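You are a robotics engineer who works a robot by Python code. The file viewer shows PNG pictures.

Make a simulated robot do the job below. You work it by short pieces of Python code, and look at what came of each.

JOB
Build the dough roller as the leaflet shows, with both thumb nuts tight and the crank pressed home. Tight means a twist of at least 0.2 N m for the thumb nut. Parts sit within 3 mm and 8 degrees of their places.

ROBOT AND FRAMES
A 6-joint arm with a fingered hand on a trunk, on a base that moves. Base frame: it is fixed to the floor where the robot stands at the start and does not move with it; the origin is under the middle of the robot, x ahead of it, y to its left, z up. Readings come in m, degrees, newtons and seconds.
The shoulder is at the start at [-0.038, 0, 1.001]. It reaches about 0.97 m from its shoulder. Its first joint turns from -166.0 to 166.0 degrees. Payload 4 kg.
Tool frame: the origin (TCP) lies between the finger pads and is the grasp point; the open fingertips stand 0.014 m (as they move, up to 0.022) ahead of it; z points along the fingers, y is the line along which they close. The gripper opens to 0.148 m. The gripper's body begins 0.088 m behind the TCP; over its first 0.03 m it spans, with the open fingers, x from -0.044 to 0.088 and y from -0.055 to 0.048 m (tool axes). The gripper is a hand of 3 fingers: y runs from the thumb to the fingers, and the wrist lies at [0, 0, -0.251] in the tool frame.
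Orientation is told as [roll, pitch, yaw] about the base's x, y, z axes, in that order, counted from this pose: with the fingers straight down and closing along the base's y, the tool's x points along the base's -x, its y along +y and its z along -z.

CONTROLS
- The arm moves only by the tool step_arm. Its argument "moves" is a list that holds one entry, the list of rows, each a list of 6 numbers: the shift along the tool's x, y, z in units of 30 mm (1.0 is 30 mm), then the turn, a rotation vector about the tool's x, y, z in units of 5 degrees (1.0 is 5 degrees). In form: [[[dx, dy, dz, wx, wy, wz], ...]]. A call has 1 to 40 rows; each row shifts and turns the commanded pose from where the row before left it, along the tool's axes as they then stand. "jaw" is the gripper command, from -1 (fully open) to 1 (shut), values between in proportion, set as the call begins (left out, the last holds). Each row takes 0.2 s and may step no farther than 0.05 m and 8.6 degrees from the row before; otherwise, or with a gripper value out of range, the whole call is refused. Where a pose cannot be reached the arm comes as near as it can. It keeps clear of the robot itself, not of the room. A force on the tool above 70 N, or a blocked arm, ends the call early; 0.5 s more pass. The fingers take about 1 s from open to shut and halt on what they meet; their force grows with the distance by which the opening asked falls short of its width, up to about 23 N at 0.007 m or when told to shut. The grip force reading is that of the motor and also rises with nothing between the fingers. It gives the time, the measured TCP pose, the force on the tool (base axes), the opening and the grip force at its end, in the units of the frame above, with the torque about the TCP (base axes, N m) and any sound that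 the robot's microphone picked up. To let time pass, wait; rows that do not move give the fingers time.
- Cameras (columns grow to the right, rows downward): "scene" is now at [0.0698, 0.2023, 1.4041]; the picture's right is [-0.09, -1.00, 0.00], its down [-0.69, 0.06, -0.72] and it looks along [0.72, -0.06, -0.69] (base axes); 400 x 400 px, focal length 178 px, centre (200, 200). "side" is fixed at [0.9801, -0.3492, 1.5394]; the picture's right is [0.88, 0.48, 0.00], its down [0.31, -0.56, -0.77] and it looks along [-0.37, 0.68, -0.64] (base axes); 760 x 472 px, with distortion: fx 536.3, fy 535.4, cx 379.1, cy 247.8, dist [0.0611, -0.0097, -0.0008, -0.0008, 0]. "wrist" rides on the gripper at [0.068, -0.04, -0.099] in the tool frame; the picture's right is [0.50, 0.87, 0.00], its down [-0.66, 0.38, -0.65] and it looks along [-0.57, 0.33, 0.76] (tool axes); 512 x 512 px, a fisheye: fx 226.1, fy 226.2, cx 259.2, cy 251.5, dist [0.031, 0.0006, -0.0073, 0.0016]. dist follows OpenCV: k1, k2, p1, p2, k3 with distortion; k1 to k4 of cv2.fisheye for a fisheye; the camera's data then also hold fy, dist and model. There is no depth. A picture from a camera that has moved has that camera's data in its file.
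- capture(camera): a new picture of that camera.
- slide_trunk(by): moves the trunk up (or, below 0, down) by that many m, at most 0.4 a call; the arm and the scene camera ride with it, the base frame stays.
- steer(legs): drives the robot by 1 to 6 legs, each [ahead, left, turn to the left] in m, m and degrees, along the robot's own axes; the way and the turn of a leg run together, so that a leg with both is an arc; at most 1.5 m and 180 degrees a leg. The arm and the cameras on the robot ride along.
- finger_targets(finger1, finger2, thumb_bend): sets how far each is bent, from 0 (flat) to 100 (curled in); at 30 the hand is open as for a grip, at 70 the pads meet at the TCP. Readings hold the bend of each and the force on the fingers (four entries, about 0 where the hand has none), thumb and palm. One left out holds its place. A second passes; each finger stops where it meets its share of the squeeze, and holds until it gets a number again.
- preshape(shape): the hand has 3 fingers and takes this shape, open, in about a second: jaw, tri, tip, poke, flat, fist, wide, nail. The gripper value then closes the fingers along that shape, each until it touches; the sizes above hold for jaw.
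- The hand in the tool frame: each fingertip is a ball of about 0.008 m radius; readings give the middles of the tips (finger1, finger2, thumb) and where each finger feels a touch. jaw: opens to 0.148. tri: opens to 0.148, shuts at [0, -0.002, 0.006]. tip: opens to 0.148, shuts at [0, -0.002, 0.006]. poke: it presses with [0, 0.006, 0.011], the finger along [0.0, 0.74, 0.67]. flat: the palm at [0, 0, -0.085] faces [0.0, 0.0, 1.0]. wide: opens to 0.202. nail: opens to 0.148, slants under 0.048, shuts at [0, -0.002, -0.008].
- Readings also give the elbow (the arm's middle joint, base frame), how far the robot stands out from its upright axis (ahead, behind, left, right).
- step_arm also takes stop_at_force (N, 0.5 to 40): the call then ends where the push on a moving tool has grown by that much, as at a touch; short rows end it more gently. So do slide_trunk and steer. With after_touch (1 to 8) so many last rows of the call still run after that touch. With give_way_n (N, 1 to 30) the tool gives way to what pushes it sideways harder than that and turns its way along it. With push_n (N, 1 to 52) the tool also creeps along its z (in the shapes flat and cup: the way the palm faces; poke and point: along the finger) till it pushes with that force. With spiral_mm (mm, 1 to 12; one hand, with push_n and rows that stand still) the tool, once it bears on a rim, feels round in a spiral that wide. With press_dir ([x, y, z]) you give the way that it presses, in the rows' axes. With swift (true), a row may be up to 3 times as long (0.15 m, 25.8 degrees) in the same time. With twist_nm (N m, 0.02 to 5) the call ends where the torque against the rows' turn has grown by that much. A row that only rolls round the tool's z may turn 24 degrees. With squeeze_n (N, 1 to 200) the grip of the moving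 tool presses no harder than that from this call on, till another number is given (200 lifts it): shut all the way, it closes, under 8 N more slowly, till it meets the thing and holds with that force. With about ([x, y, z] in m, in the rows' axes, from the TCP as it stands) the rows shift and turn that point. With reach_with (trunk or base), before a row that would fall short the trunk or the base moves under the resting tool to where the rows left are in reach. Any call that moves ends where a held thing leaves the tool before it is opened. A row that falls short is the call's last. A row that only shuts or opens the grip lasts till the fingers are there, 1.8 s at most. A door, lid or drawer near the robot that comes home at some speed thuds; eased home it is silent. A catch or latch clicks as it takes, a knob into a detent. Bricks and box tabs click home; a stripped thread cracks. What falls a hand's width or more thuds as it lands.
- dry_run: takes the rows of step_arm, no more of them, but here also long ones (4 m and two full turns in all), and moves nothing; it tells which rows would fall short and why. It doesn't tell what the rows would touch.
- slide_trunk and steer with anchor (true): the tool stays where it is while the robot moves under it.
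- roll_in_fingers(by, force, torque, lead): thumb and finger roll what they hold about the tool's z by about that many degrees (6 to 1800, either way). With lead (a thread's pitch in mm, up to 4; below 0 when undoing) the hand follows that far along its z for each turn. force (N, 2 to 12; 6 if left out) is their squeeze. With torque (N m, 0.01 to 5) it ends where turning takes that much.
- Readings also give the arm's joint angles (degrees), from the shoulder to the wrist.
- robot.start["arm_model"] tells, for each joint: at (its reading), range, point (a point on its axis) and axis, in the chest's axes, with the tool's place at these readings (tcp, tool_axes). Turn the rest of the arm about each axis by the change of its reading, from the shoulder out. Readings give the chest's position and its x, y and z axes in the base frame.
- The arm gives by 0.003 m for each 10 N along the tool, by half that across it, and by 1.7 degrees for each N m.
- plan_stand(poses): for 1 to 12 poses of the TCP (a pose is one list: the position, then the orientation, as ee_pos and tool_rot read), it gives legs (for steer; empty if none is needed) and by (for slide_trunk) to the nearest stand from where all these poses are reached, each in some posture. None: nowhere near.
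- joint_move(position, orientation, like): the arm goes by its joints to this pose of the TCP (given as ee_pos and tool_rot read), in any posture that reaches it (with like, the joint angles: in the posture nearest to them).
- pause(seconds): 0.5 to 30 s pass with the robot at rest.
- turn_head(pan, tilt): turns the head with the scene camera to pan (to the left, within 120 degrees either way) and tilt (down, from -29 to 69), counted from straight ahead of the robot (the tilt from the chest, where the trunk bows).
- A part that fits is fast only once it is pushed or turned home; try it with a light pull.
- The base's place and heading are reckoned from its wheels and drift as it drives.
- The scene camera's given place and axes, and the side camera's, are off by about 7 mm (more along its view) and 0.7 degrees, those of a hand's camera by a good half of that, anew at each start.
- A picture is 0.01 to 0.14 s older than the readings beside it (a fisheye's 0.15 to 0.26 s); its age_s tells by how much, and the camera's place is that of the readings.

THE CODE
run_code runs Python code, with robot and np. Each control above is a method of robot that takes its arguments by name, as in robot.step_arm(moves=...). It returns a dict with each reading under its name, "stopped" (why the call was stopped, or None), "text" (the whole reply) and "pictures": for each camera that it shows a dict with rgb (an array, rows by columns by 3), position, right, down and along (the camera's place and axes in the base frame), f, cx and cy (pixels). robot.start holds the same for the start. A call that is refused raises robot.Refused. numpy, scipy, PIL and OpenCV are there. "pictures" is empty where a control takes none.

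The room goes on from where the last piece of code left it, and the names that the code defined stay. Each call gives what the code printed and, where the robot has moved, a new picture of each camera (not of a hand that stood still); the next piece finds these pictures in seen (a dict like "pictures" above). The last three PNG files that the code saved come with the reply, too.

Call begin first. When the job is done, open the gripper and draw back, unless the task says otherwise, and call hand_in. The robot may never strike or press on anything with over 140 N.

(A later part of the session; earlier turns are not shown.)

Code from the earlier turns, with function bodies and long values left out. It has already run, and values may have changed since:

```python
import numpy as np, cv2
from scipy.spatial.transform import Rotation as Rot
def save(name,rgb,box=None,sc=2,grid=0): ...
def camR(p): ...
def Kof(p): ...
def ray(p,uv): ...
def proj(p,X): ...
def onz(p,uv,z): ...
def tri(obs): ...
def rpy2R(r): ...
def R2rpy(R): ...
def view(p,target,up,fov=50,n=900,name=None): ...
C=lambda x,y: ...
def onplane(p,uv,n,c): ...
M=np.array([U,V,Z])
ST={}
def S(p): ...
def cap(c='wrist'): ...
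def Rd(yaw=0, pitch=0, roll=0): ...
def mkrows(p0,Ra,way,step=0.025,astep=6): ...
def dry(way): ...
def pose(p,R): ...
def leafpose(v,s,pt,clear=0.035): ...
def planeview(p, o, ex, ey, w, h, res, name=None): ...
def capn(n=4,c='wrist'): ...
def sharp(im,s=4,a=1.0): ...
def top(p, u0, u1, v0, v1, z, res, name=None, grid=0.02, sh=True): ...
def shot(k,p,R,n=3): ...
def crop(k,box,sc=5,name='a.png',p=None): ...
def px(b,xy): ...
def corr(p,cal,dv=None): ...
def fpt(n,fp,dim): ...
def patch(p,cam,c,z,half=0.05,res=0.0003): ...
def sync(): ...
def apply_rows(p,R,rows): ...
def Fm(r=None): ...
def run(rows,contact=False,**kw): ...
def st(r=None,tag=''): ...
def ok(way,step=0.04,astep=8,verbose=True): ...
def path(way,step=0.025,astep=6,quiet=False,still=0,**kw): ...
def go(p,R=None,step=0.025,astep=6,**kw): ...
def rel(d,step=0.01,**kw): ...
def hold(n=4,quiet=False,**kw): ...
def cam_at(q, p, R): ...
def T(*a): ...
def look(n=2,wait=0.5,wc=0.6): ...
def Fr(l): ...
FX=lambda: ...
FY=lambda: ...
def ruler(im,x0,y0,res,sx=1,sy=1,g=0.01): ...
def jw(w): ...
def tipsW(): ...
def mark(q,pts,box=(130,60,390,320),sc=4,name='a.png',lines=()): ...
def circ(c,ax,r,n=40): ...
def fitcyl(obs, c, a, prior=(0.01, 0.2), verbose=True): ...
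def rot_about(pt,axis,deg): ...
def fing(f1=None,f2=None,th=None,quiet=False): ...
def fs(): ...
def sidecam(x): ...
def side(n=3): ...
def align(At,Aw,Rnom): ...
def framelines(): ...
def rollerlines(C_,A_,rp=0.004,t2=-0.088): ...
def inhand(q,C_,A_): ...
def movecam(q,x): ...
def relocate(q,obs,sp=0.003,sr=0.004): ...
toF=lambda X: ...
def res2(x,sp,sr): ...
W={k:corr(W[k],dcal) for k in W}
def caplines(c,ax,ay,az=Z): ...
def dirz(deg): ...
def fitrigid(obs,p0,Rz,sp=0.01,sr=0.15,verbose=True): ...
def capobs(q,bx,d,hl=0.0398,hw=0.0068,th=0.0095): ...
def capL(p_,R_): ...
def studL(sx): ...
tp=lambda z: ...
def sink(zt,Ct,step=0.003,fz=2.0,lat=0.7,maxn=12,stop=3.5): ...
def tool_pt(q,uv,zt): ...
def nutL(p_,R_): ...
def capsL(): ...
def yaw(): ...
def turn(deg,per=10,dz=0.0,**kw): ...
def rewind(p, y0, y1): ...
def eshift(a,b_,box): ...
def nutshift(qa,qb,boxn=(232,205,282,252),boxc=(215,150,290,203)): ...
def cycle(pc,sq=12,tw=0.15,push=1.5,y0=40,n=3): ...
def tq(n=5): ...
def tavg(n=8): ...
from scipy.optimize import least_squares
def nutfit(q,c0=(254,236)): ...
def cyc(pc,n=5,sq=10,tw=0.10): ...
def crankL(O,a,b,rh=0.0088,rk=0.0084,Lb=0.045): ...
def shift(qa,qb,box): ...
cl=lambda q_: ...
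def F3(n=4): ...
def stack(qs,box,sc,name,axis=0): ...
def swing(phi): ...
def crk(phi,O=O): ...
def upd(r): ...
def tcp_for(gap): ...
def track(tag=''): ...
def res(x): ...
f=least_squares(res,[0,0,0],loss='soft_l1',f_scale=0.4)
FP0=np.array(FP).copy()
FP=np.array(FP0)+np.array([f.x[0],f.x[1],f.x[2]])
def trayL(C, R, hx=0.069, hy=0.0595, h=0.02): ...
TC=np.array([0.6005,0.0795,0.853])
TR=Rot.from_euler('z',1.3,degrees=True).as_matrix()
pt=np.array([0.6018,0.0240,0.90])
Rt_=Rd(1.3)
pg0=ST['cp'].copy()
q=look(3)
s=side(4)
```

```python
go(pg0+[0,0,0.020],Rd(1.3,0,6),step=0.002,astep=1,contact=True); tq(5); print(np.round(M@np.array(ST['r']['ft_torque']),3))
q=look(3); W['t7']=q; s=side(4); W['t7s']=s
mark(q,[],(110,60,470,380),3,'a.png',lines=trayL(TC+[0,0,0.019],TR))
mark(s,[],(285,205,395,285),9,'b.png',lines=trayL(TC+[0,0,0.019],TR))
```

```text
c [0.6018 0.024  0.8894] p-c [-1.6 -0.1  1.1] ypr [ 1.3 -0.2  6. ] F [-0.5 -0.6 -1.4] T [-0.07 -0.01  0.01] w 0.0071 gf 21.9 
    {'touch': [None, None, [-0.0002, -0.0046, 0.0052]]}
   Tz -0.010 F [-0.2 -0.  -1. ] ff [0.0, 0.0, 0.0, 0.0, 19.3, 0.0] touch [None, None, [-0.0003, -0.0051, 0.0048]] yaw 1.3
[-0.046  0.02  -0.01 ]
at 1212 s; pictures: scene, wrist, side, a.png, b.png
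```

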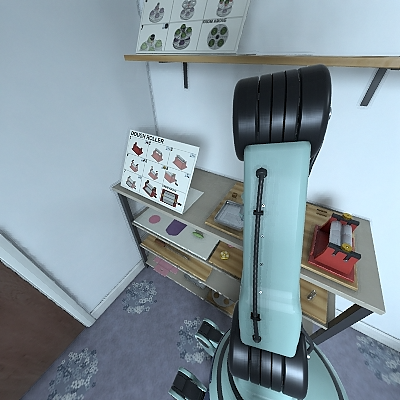

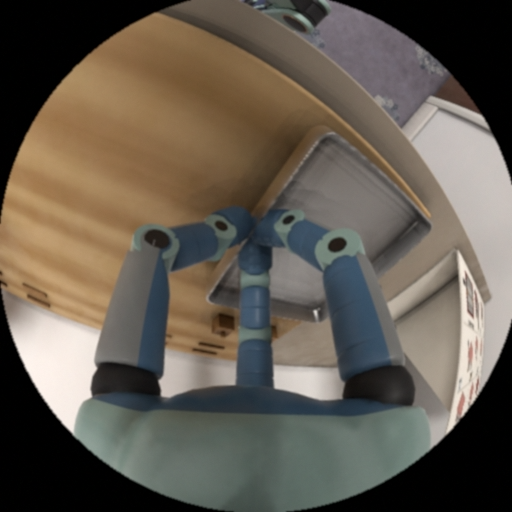

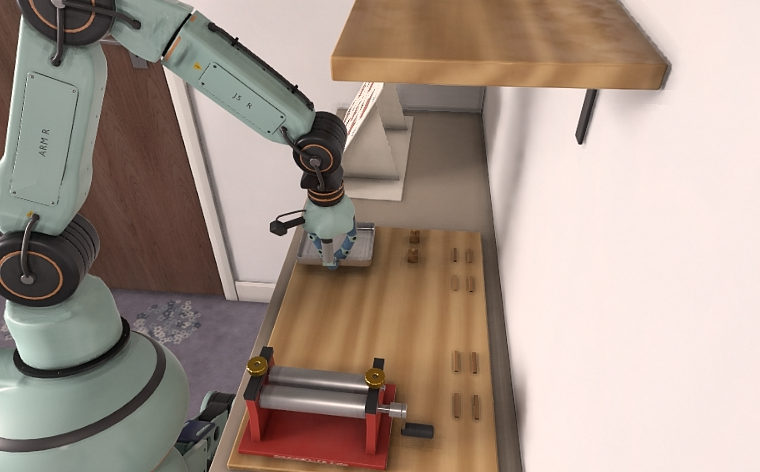

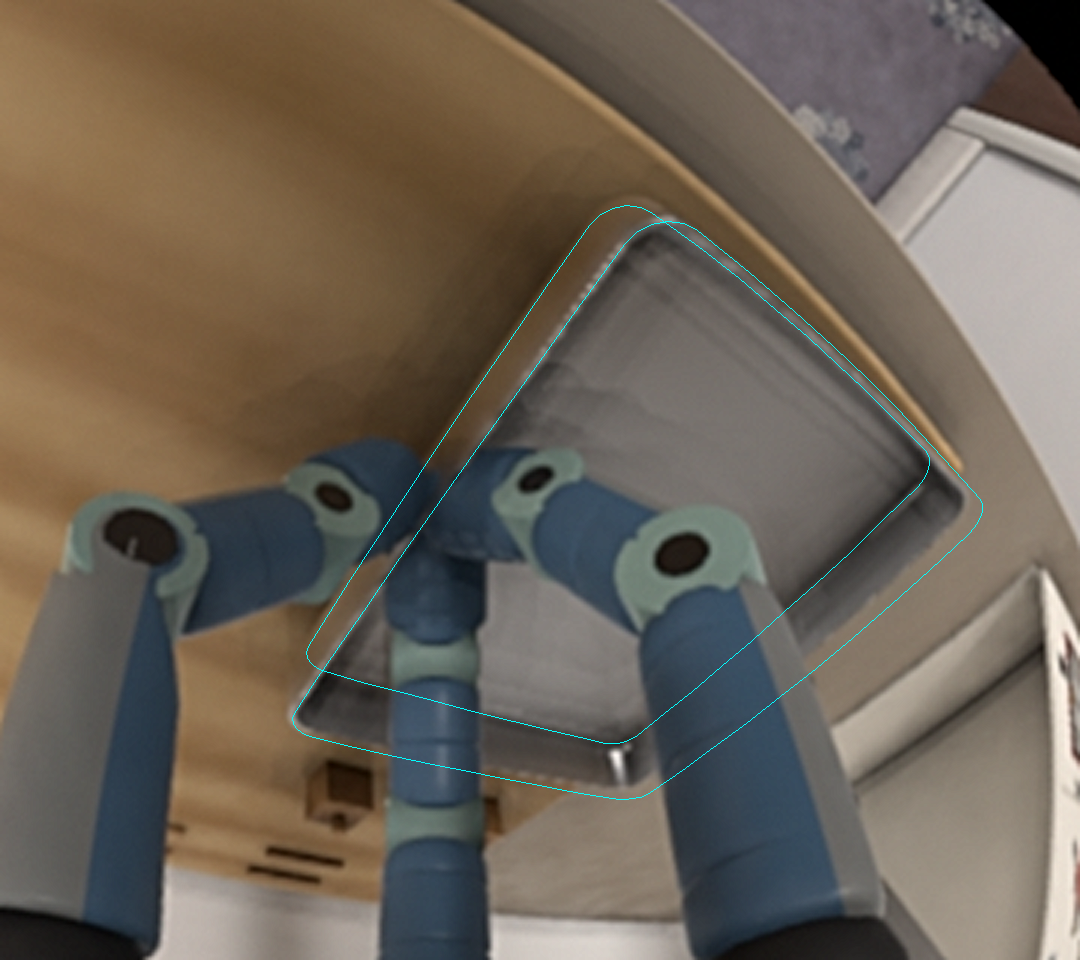

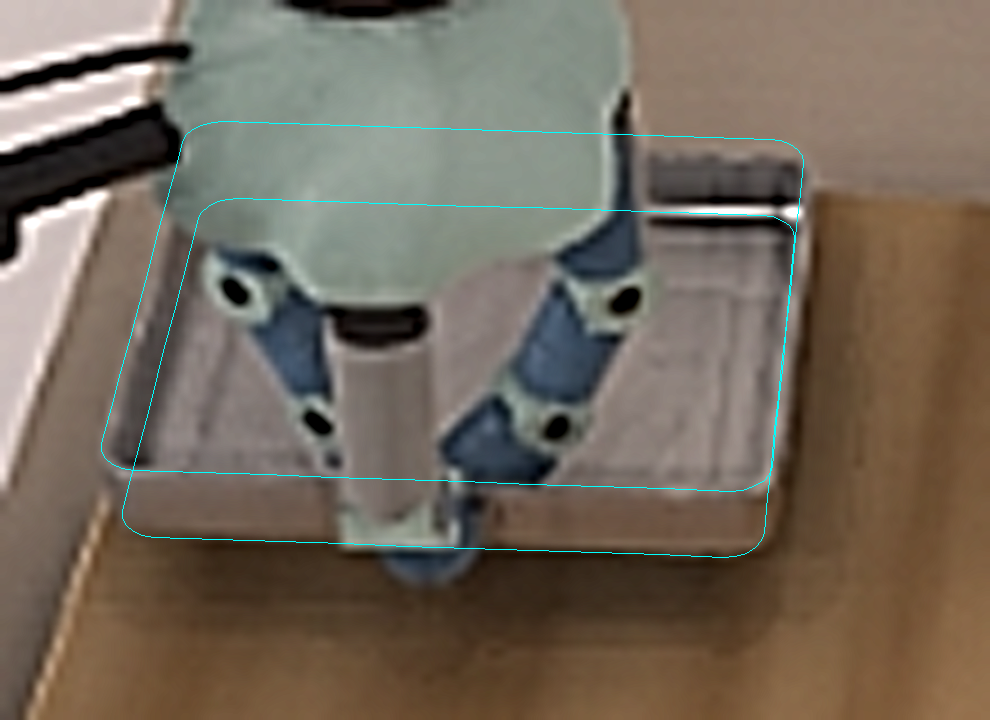

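```python
go(pg0+[0,0,0.024],Rd(1.3,0,9),step=0.002,astep=1,contact=True,quiet=True); hold(3,quiet=True)
qa=look(3); upd(robot.pause(seconds=6)); qb=look(3)
print('creep',shift(qa,qb,(410,205,445,245)),shift(qa,qb,(300,300,328,328)))
corn=np.array([[-0.0667,-0.0572,0.02],[0.0667,-0.0572,0.02],[0.0667,0.0572,0.02],[-0.0667,0.0572,0.02]])
def tmatch(qa,ca,qb,cb,h=11,m=9,ch=2):
    sc=6
    def patch(q_,c,hh):
        xs=np.arange(-hh*sc,hh*sc+1)/sc; X,Y=np.meshgrid(c[0]+xs,c[1]+xs); return cv2.remap(q_['rgb'],X.astype(np.float32),Y.astype(np.float32),cv2.INTER_CUBIC).astype(np.float32)
    r=cv2.matchTemplate(patch(qb,cb,h+m),patch(qa,ca,h),cv2.TM_CCOEFF_NORMED); j=np.unravel_index(r.argmax(),r.shape)
    return np.array(cb)+np.array([j[1],j[0]])/sc-m,r.max()
q5=W['t5']; obs=[]
for l in corn:
    ca=proj(q5,TC+TR@l); cb=proj(qb,TC+[0,0,0.023]+TR@l); c,sc_=tmatch(q5,ca,qb,cb,h=8); obs.append(c); print(np.round(c-cb,1),round(float(sc_),2))
def fitT(q_,obs,C0,R0_,loc=corn):
    def res(x): 
        R=Rot.from_rotvec(x[3:]).as_matrix()@R0_; return (proj(q_,C0+x[:3]+loc@R.T)-np.array(obs)).ravel()
    f=least_squares(res,np.zeros(6),x_scale=[.001]*3+[.01]*3); R=Rot.from_rotvec(f.x[3:]).as_matrix()@R0_
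    print('C',C0+f.x[:3],'rpy',np.round(Rot.from_matrix(R).as_euler('xyz',degrees=True),1),'res',np.round(f.fun,1)); return C0+f.x[:3],R
C1,R1=fitT(qb,obs,TC+[0,0,0.023],TR)
W['t8']=qb; s=side(4); W['t8s']=s
mark(qb,[],(110,60,470,380),3,'a.png',lines=trayL(C1,R1))
mark(s,[],(285,205,395,285),9,'b.png',lines=trayL(C1,R1))
```

```text
creep [ 0.0049 -0.023 ] [-0.0119 -0.024 ]
[0.3 2. ] 0.94
[-0.3  0. ] 0.84
[-0.7  2.7] 0.93
[-0.2  3.5] 0.91
C [0.6018 0.0806 0.8765] rpy [ 1.2 -0.3  0.7] res [ 0.  0. -0. -0. -0.  0.  0. -0.]
at 1221 s; pictures: scene, wrist, side, a.png, b.png
```

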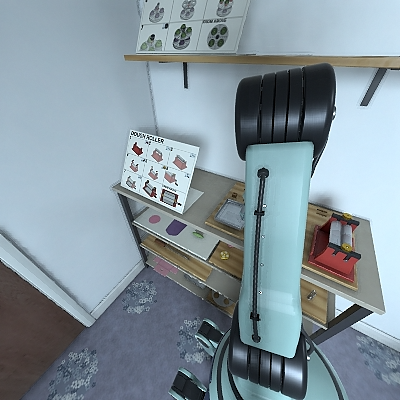

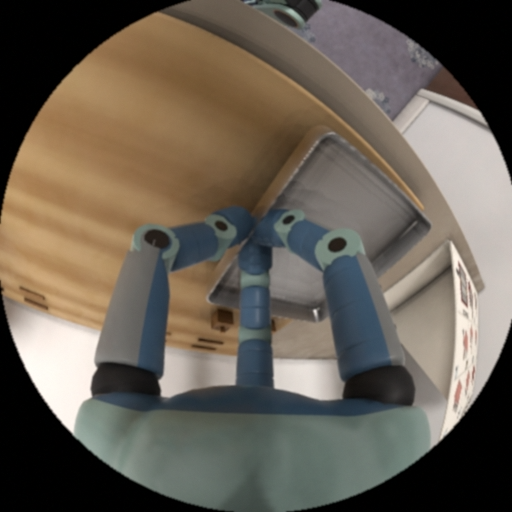

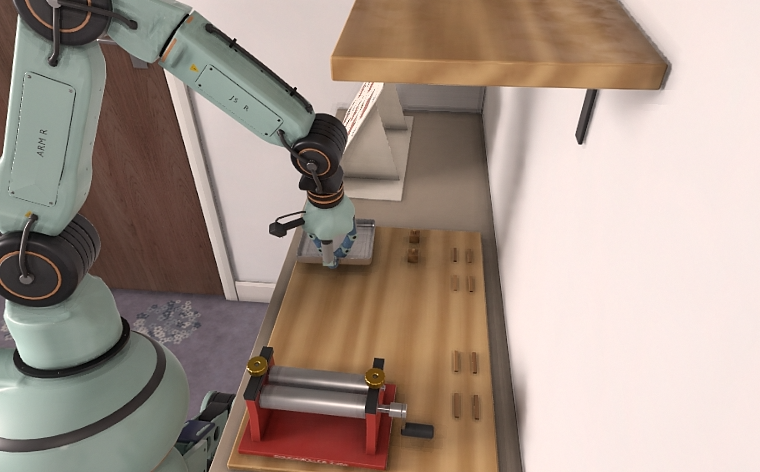

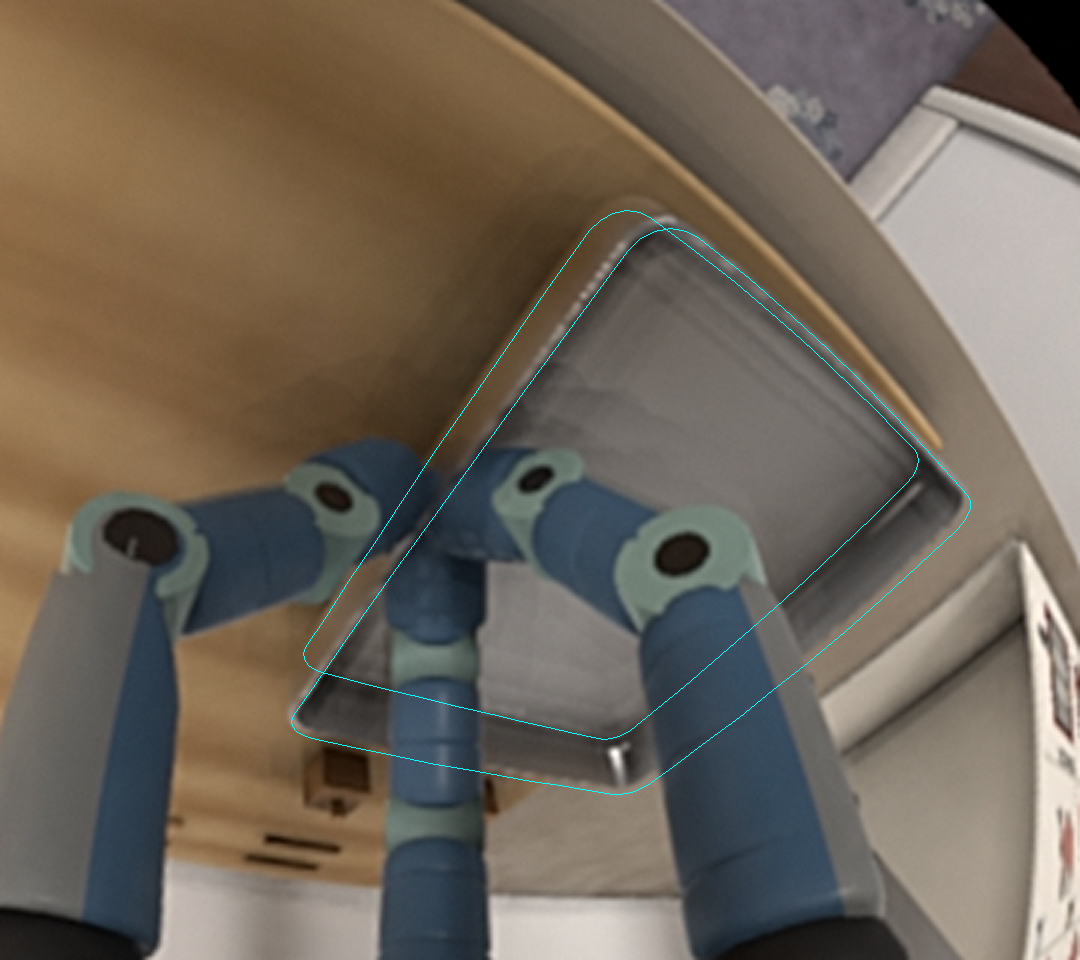

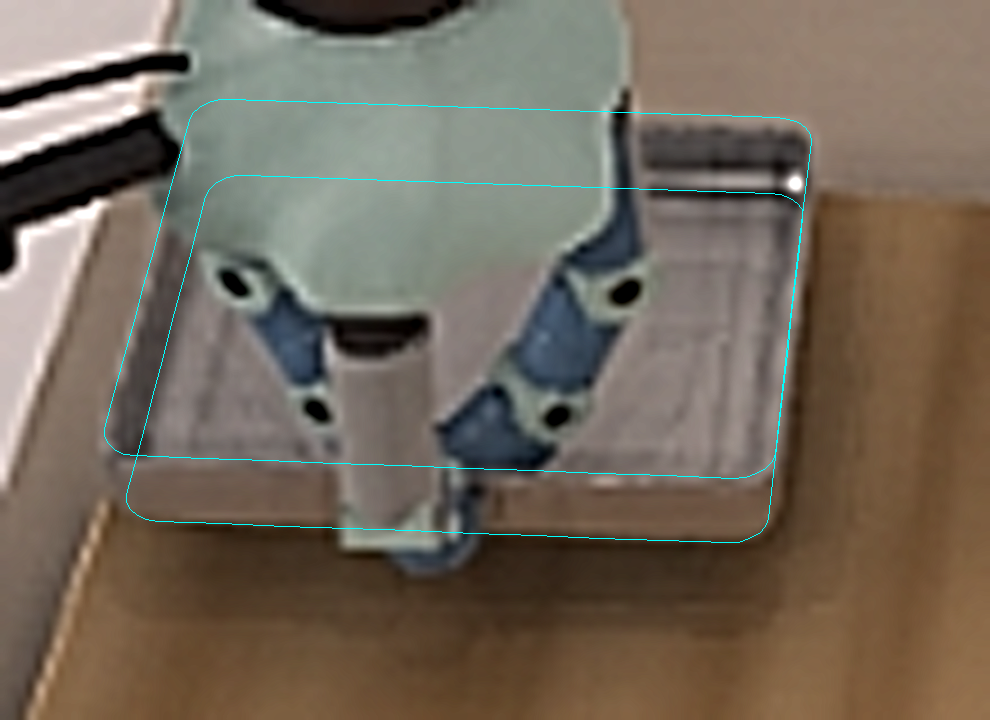

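```python
Ct=qb['Rt'].T@(C1-qb['tcp']); Rrel=qb['Rt'].T@R1; print(Ct)
RF=Rot.from_euler('z',FP[2]).as_matrix()
def hand_for(l,tilt=0.0,dyaw=0.0):
    Rw=Rot.from_euler('z',FP[2]+np.radians(dyaw)).as_matrix()@Rot.from_euler('x',tilt,degrees=True).as_matrix()
    Rh=Rw@Rrel.T; return Fr(l)-Rh@Ct,Rh
way=[(pg0+[0,0,0.06],None),(np.r_[pg0[:2],1.012],None),hand_for([0,0.15,0.996],0.5),hand_for([0,-0.135,0.996],0.5)]
allw=way+[hand_for([0,-0.135,0.875],0.5),hand_for([0,-0.02,0.868],0)]
print(robot.dry_run(moves=[mkrows(ST['cp'],ST['cR'],allw,0.04,8)])['text'])
r=run(mkrows(ST['cp'],ST['cR'],way[:3],0.009,2)); st(r)
q=look(2); print('slip px',shift(qb,q,(255,195,285,235)))
mark(q,[],(110,60,470,380),3,'a.png',lines=trayL(q['tcp']+q['Rt']@Ct,q['Rt']@Rrel))
```

```text
[-0.0012  0.053   0.0253]
every row is in reach
fingertips at the last pose, as now bent (base frame): [[0.711, -0.085, 0.883], [0.721, -0.082, 0.883], [0.72, -0.096, 0.882]]
 c [ 0.6322 -0.1934  1.0135] p-c [-0.2 -0.6 -0.3] ypr [-2.  -0.4  7.9] F [-0.   1.  -0.8] T [-0.11  0.    0.01] w 0.0071 gf 22.3 
    {'touch': [None, None, [-0.0002, -0.0046, 0.0046]]}
slip px [ 0.4984 -0.3086]
at 1229 s; pictures: scene, wrist, side, a.png
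```

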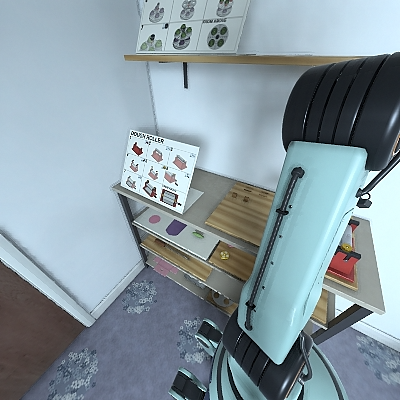

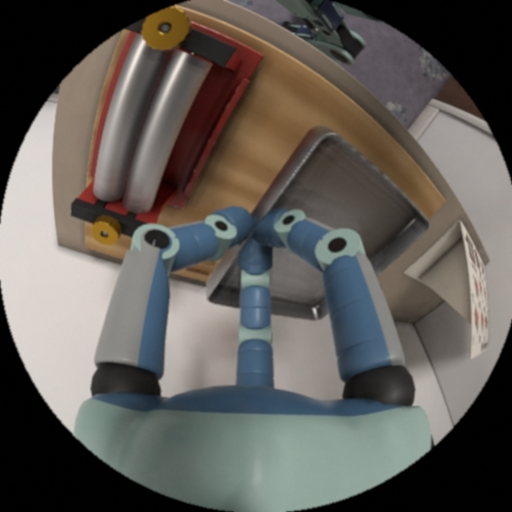

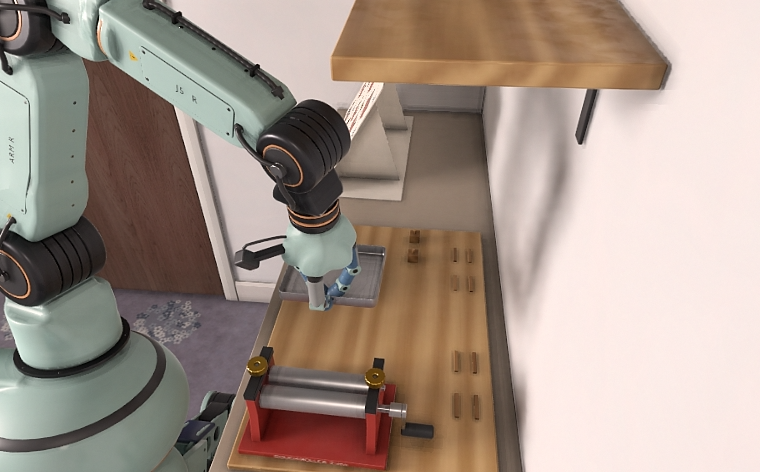

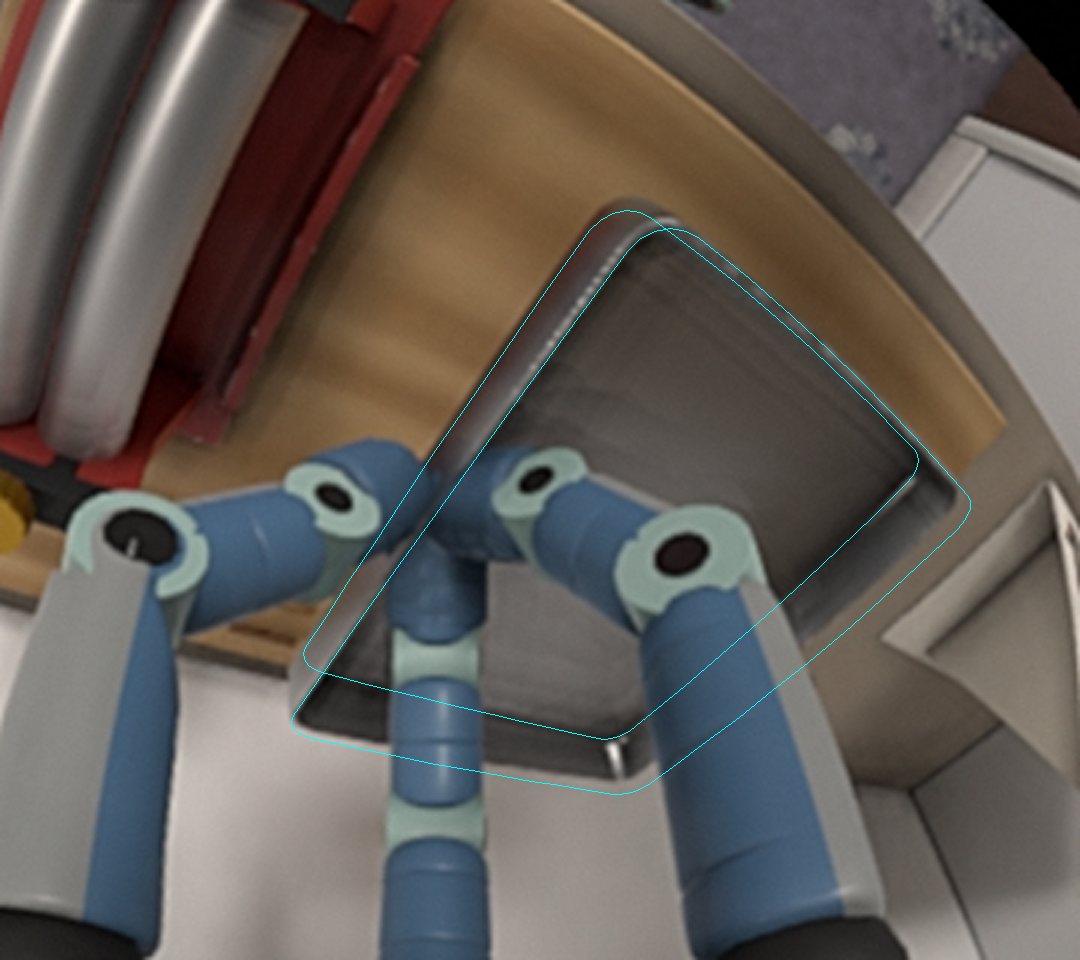

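```python
r=run(mkrows(ST['cp'],ST['cR'],[hand_for([0,0.14,0.997],2.0),hand_for([0,-0.138,0.997],2.0)],0.008,1)); st(r)
r=run(mkrows(ST['cp'],ST['cR'],[hand_for([0,-0.138,0.93],2.0)],0.006,1),stop_at_force=3); st(r)
q=look(3); W['t9']=q
Cg=q['tcp']+q['Rt']@Ct; Rg_=q['Rt']@Rrel
mark(q,[],(150,100,470,380),3,'a.png',lines=trayL(Cg,Rg_)+capsL())
s=side(4); W['t9s']=s; mark(s,[],(220,330,440,472),4,'b.png',lines=trayL(Cg,Rg_)+capsL())
```

```text
c [ 0.6189 -0.4814  1.0129] p-c [-0.1  0.1 -0.9] ypr [-2.  -0.2  9.7] F [ 0.2 -0.3 -0.7] T [-0.06 -0.03 -0.01] w 0.0071 gf 22.0 
    {'touch': [None, None, [0.0004, -0.0048, 0.005]]}
 c [ 0.6187 -0.4811  0.946 ] p-c [-1.1  1.8 -0.2] ypr [-2.1 -0.3  9.8] F [ 0.8  0.9 -0.8] T [-0.1  -0.02 -0.02] w 0.0071 gf 21.4 
    {'touch': [None, None, [0.0005, -0.0048, 0.0048]]}
at 1241 s; pictures: scene, wrist, side, a.png, b.png
```

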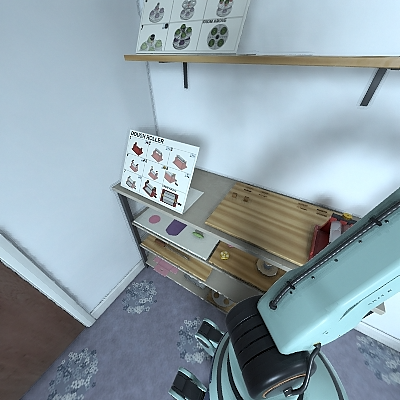

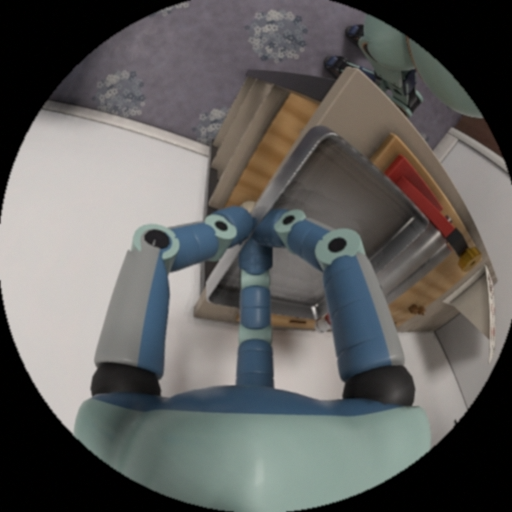

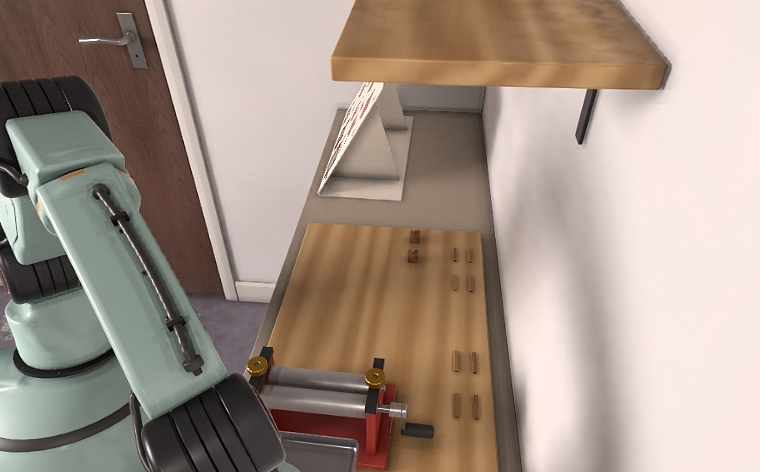

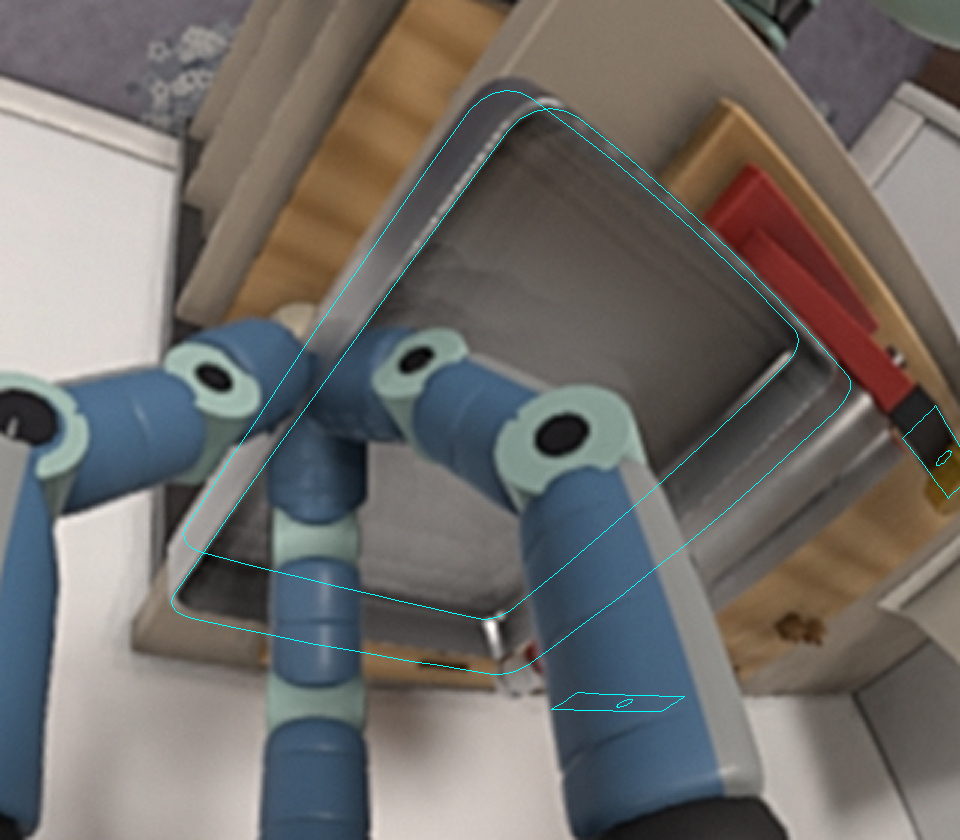

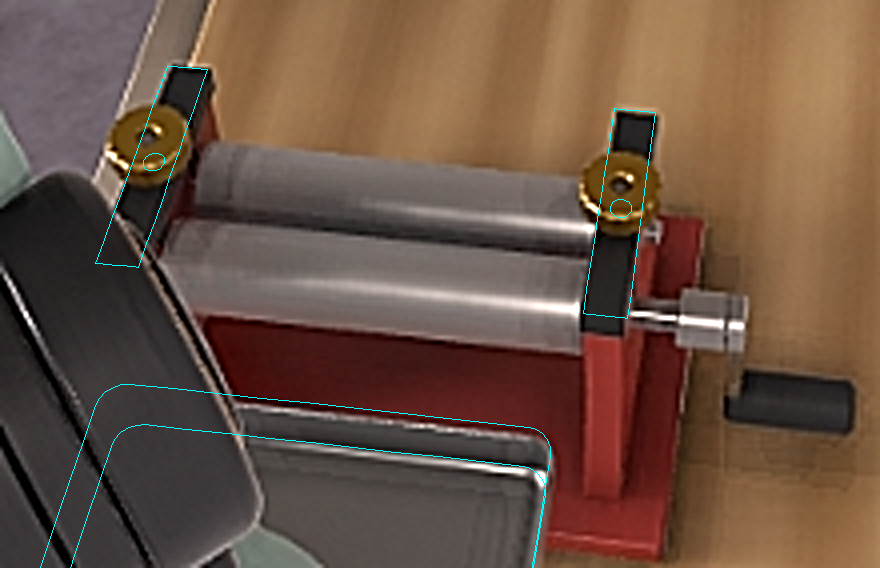

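```python
r=run(mkrows(ST['cp'],ST['cR'],[hand_for([0,-0.138,0.877],2.3),hand_for([0,-0.116,0.877],2.3)],0.005,1),stop_at_force=3); st(r)
q=look(3); W['t10']=q
Cg=q['tcp']+q['Rt']@Ct; Rg_=q['Rt']@Rrel
def cheeks():
    L=[]
    for sx in (-1,1):
        L.append(Fr(np.array([[sx*0.0725,-0.04,0.9455],[sx*0.0725,-0.05,0.865],[sx*0.0835,-0.05,0.865],[sx*0.0835,-0.04,0.9455]])))
    L.append(Fr(np.array([[-0.099,0.064,0.865],[-0.099,-0.064,0.865],[0.099,-0.064,0.865],[0.099,0.064,0.865]])))
    return L
mark(q,[],(330,140,490,300),6,'a.png',lines=trayL(Cg,Rg_)+cheeks())
s=side(4); W['t10s']=s; mark(s,[],(230,390,410,472),6,'b.png',lines=trayL(Cg,Rg_)+cheeks())
```

```text
c [ 0.6199 -0.4594  0.8924] p-c [-0.3  0.7 -1.8] ypr [-2.1 -0.4 10.3] F [ 0.4 -0.6 -0.9] T [-0.08  0.02 -0.01] w 0.0071 gf 21.9 
    {'touch': [None, None, [-0.0003, -0.005, 0.0049]]}
at 1245 s; pictures: scene, wrist, side, a.png, b.png
```

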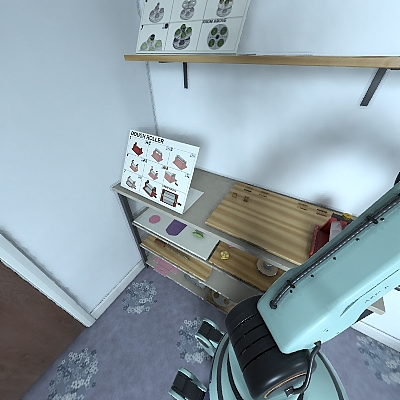

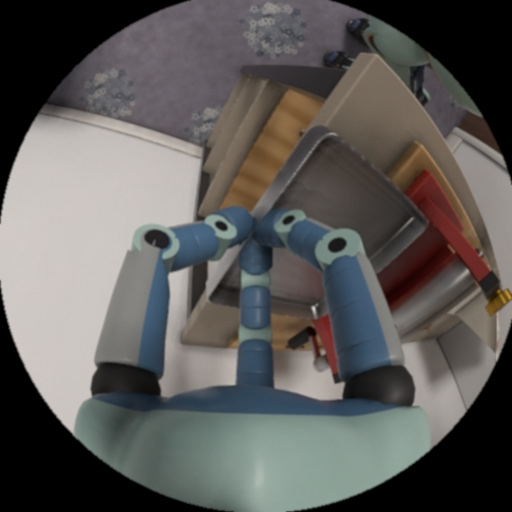

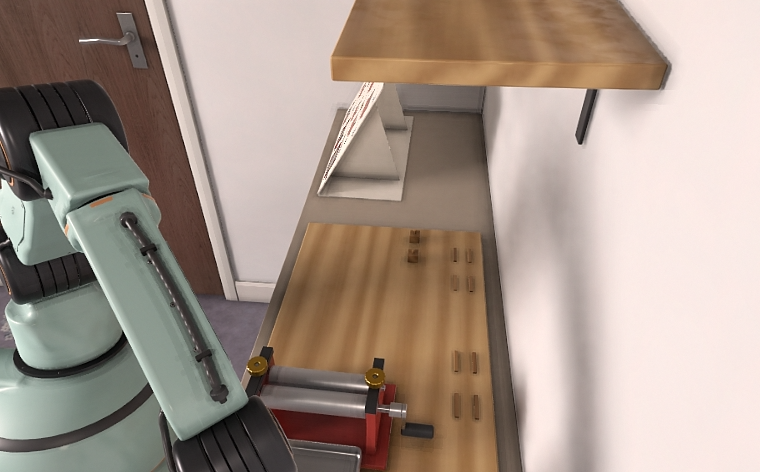

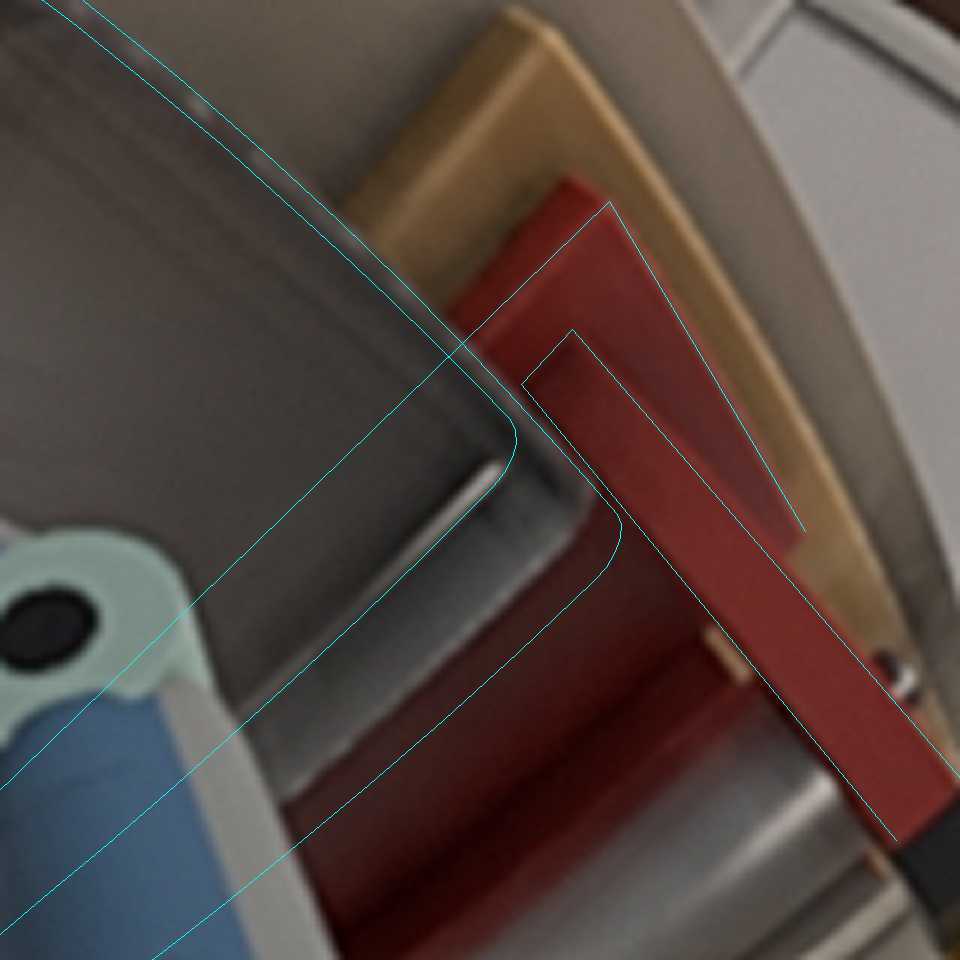

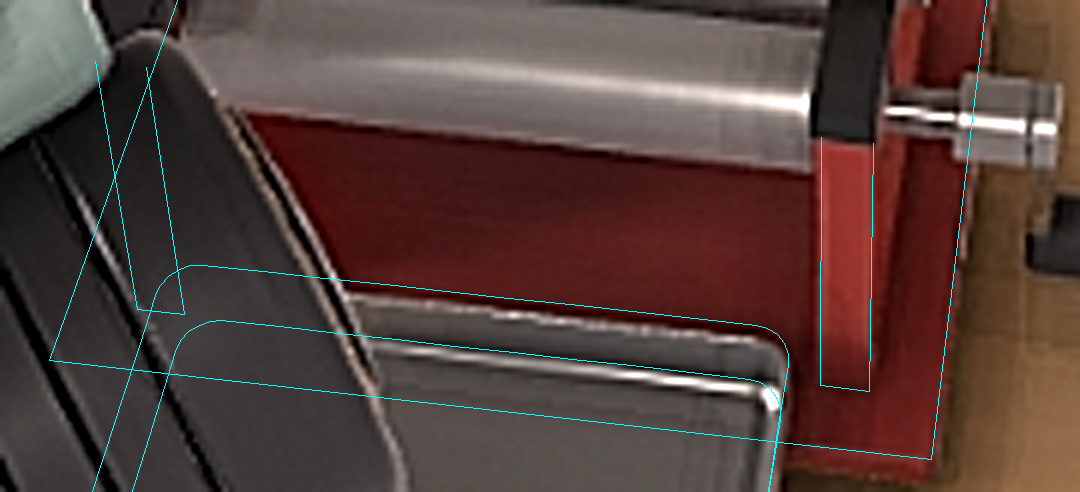

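```python
r=run(mkrows(ST['cp'],ST['cR'],[hand_for([0.0004,-0.095,0.876],2.3)],0.004,1),stop_at_force=2.0); st(r); tq(3)
if not r['stopped']:
    r=run(mkrows(ST['cp'],ST['cR'],[hand_for([0.0004,-0.06,0.873],2.3)],0.004,1),stop_at_force=2.0); st(r); tq(3)
q=look(3); W['t11']=q
Cg=q['tcp']+q['Rt']@Ct; Rg_=q['Rt']@Rrel
mark(q,[],(290,100,490,300),5,'a.png',lines=trayL(Cg,Rg_)+cheeks())
s=side(4); W['t11s']=s; mark(s,[],(230,390,410,472),6,'b.png',lines=trayL(Cg,Rg_)+cheeks())
```

```text
c [ 0.6211 -0.4386  0.8916] p-c [-1.1 -0.1 -0.8] ypr [-2.  -0.5 10.2] F [ 0.3 -0.9 -1.5] T [-0.02 -0.04 -0.02] w 0.0071 gf 22.3 
    {'touch': [None, None, [0.0005, -0.0046, 0.0054]]}
   Tz 0.030 F [-0.1  0.  -0.9] ff [0.0, 0.0, 0.0, 0.0, 19.4, 0.0] touch [None, None, [-0.0001, -0.0049, 0.005]] yaw -2.0
 c [ 0.6227 -0.4036  0.8886] p-c [-1.4 -0.  -1.1] ypr [-2.  -0.6 10.1] F [ 0.   0.  -1.5] T [-0.02  0.01 -0.02] w 0.0071 gf 21.7 
    {'touch': [None, None, [-0.0011, -0.0048, 0.0055]]}
   Tz 0.010 F [-0.  -0.4 -1.4] ff [0.1, 0.0, 0.0, 0.0, 19.4, 0.1] touch [None, None, [0.0004, -0.005, 0.0049]] yaw -2.0
at 1251 s; pictures: scene, wrist, side, a.png, b.png
```

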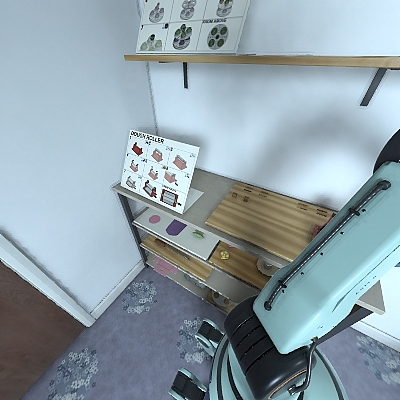

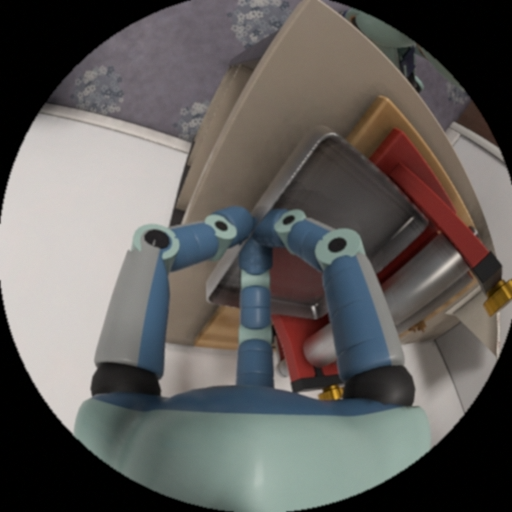

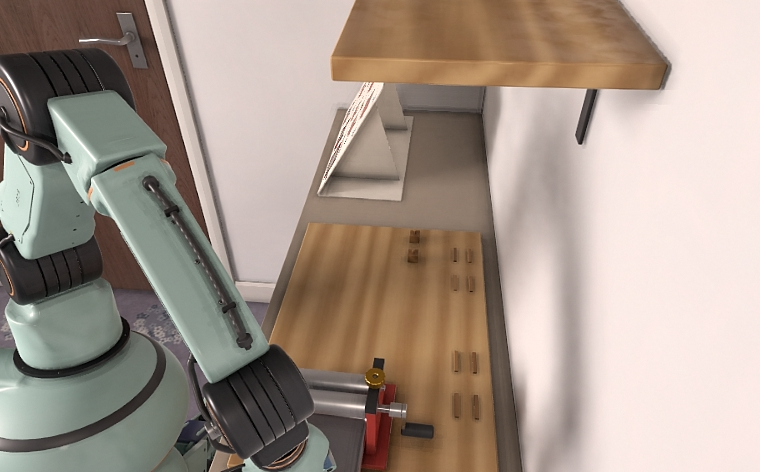

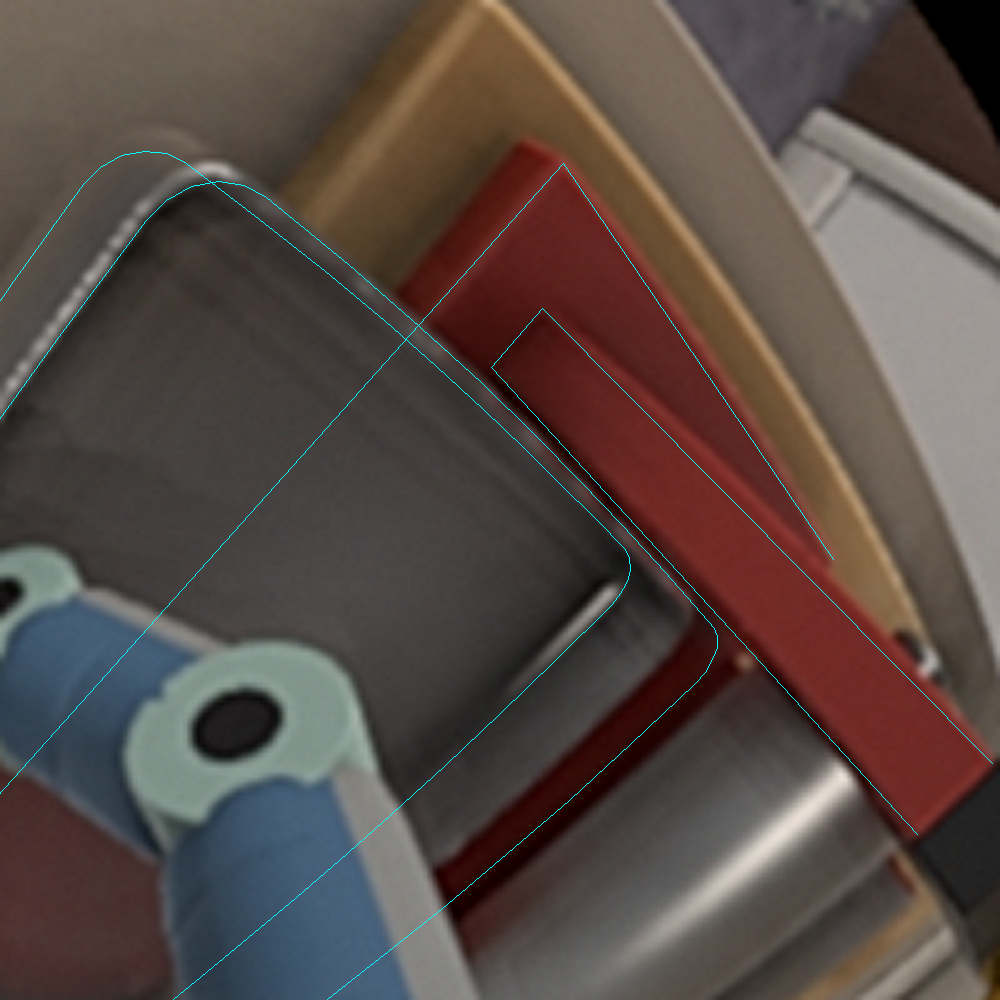

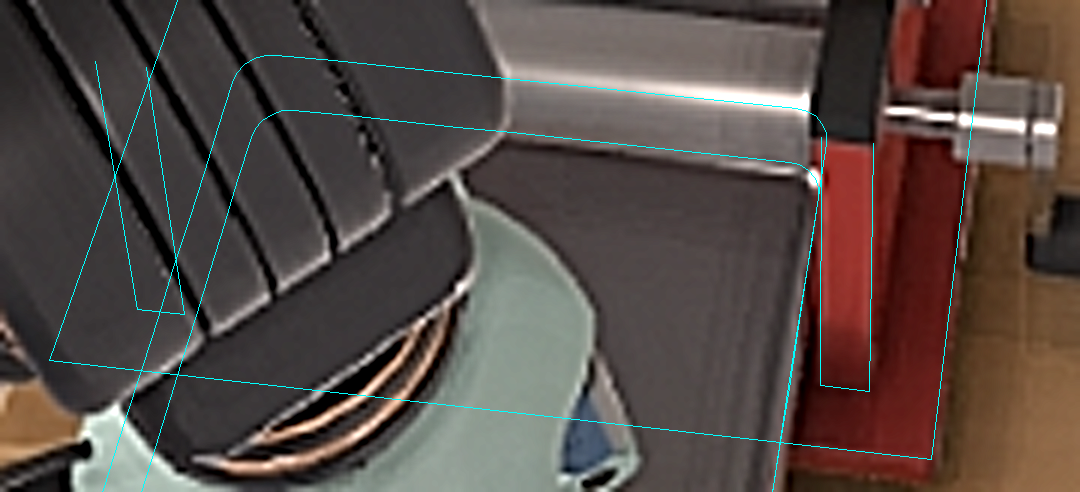

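```python
r=run(mkrows(ST['cp'],ST['cR'],[hand_for([0.0004,-0.020,0.872],2.3)],0.003,1),stop_at_force=2.0); st(r); tq(3)
if not r['stopped']:
    for z in (0.870,0.8685,0.867,0.8658,0.8646):
        go(*hand_for([0.0004,-0.020,z],2.0),quiet=True,contact=True); hold(3,quiet=True); print(z,np.round(Fm(),1),np.round(M@np.array(ST['r']['ft_torque']),2),ST['r'].get('touch'))
        if Fm()[2]>0.8: break
q=look(3); W['t12']=q
Cg=q['tcp']+q['Rt']@Ct; Rg_=q['Rt']@Rrel
mark(q,[],(250,80,490,320),4,'a.png',lines=trayL(Fr([0,-0.02,0.865]),RF)+cheeks())
```

```text
c [ 0.6246 -0.3636  0.8875] p-c [-0.9  0.5 -1.4] ypr [-2.  -0.6 10.1] F [-0.1 -0.1 -1. ] T [-0.08  0.   -0.01] w 0.0071 gf 21.6 
    {'touch': [None, None, [0.0, -0.0046, 0.0048]]}
   Tz 0.020 F [-0.3 -0.  -0.8] ff [0.1, 0.0, 0.1, 0.1, 19.4, 0.0] touch [None, None, [-0.0007, -0.0051, 0.0052]] yaw -2.0
0.87 [ 0.2 -0.1 -1.1] [-0.06  0.02 -0.01] [None, None, [-0.0005, -0.0052, 0.0051]]
0.8685 [-0.1  0.1 -0. ] [-0.01 -0.03  0.  ] [None, None, [0.0001, -0.005, 0.0036]]
0.867 [-0.8  1.5  3.8] [ 0.02 -0.01  0.02] [None, None, [0.0003, -0.0049, 0.0041]]
at 1259 s; pictures: scene, wrist, side, a.png
```

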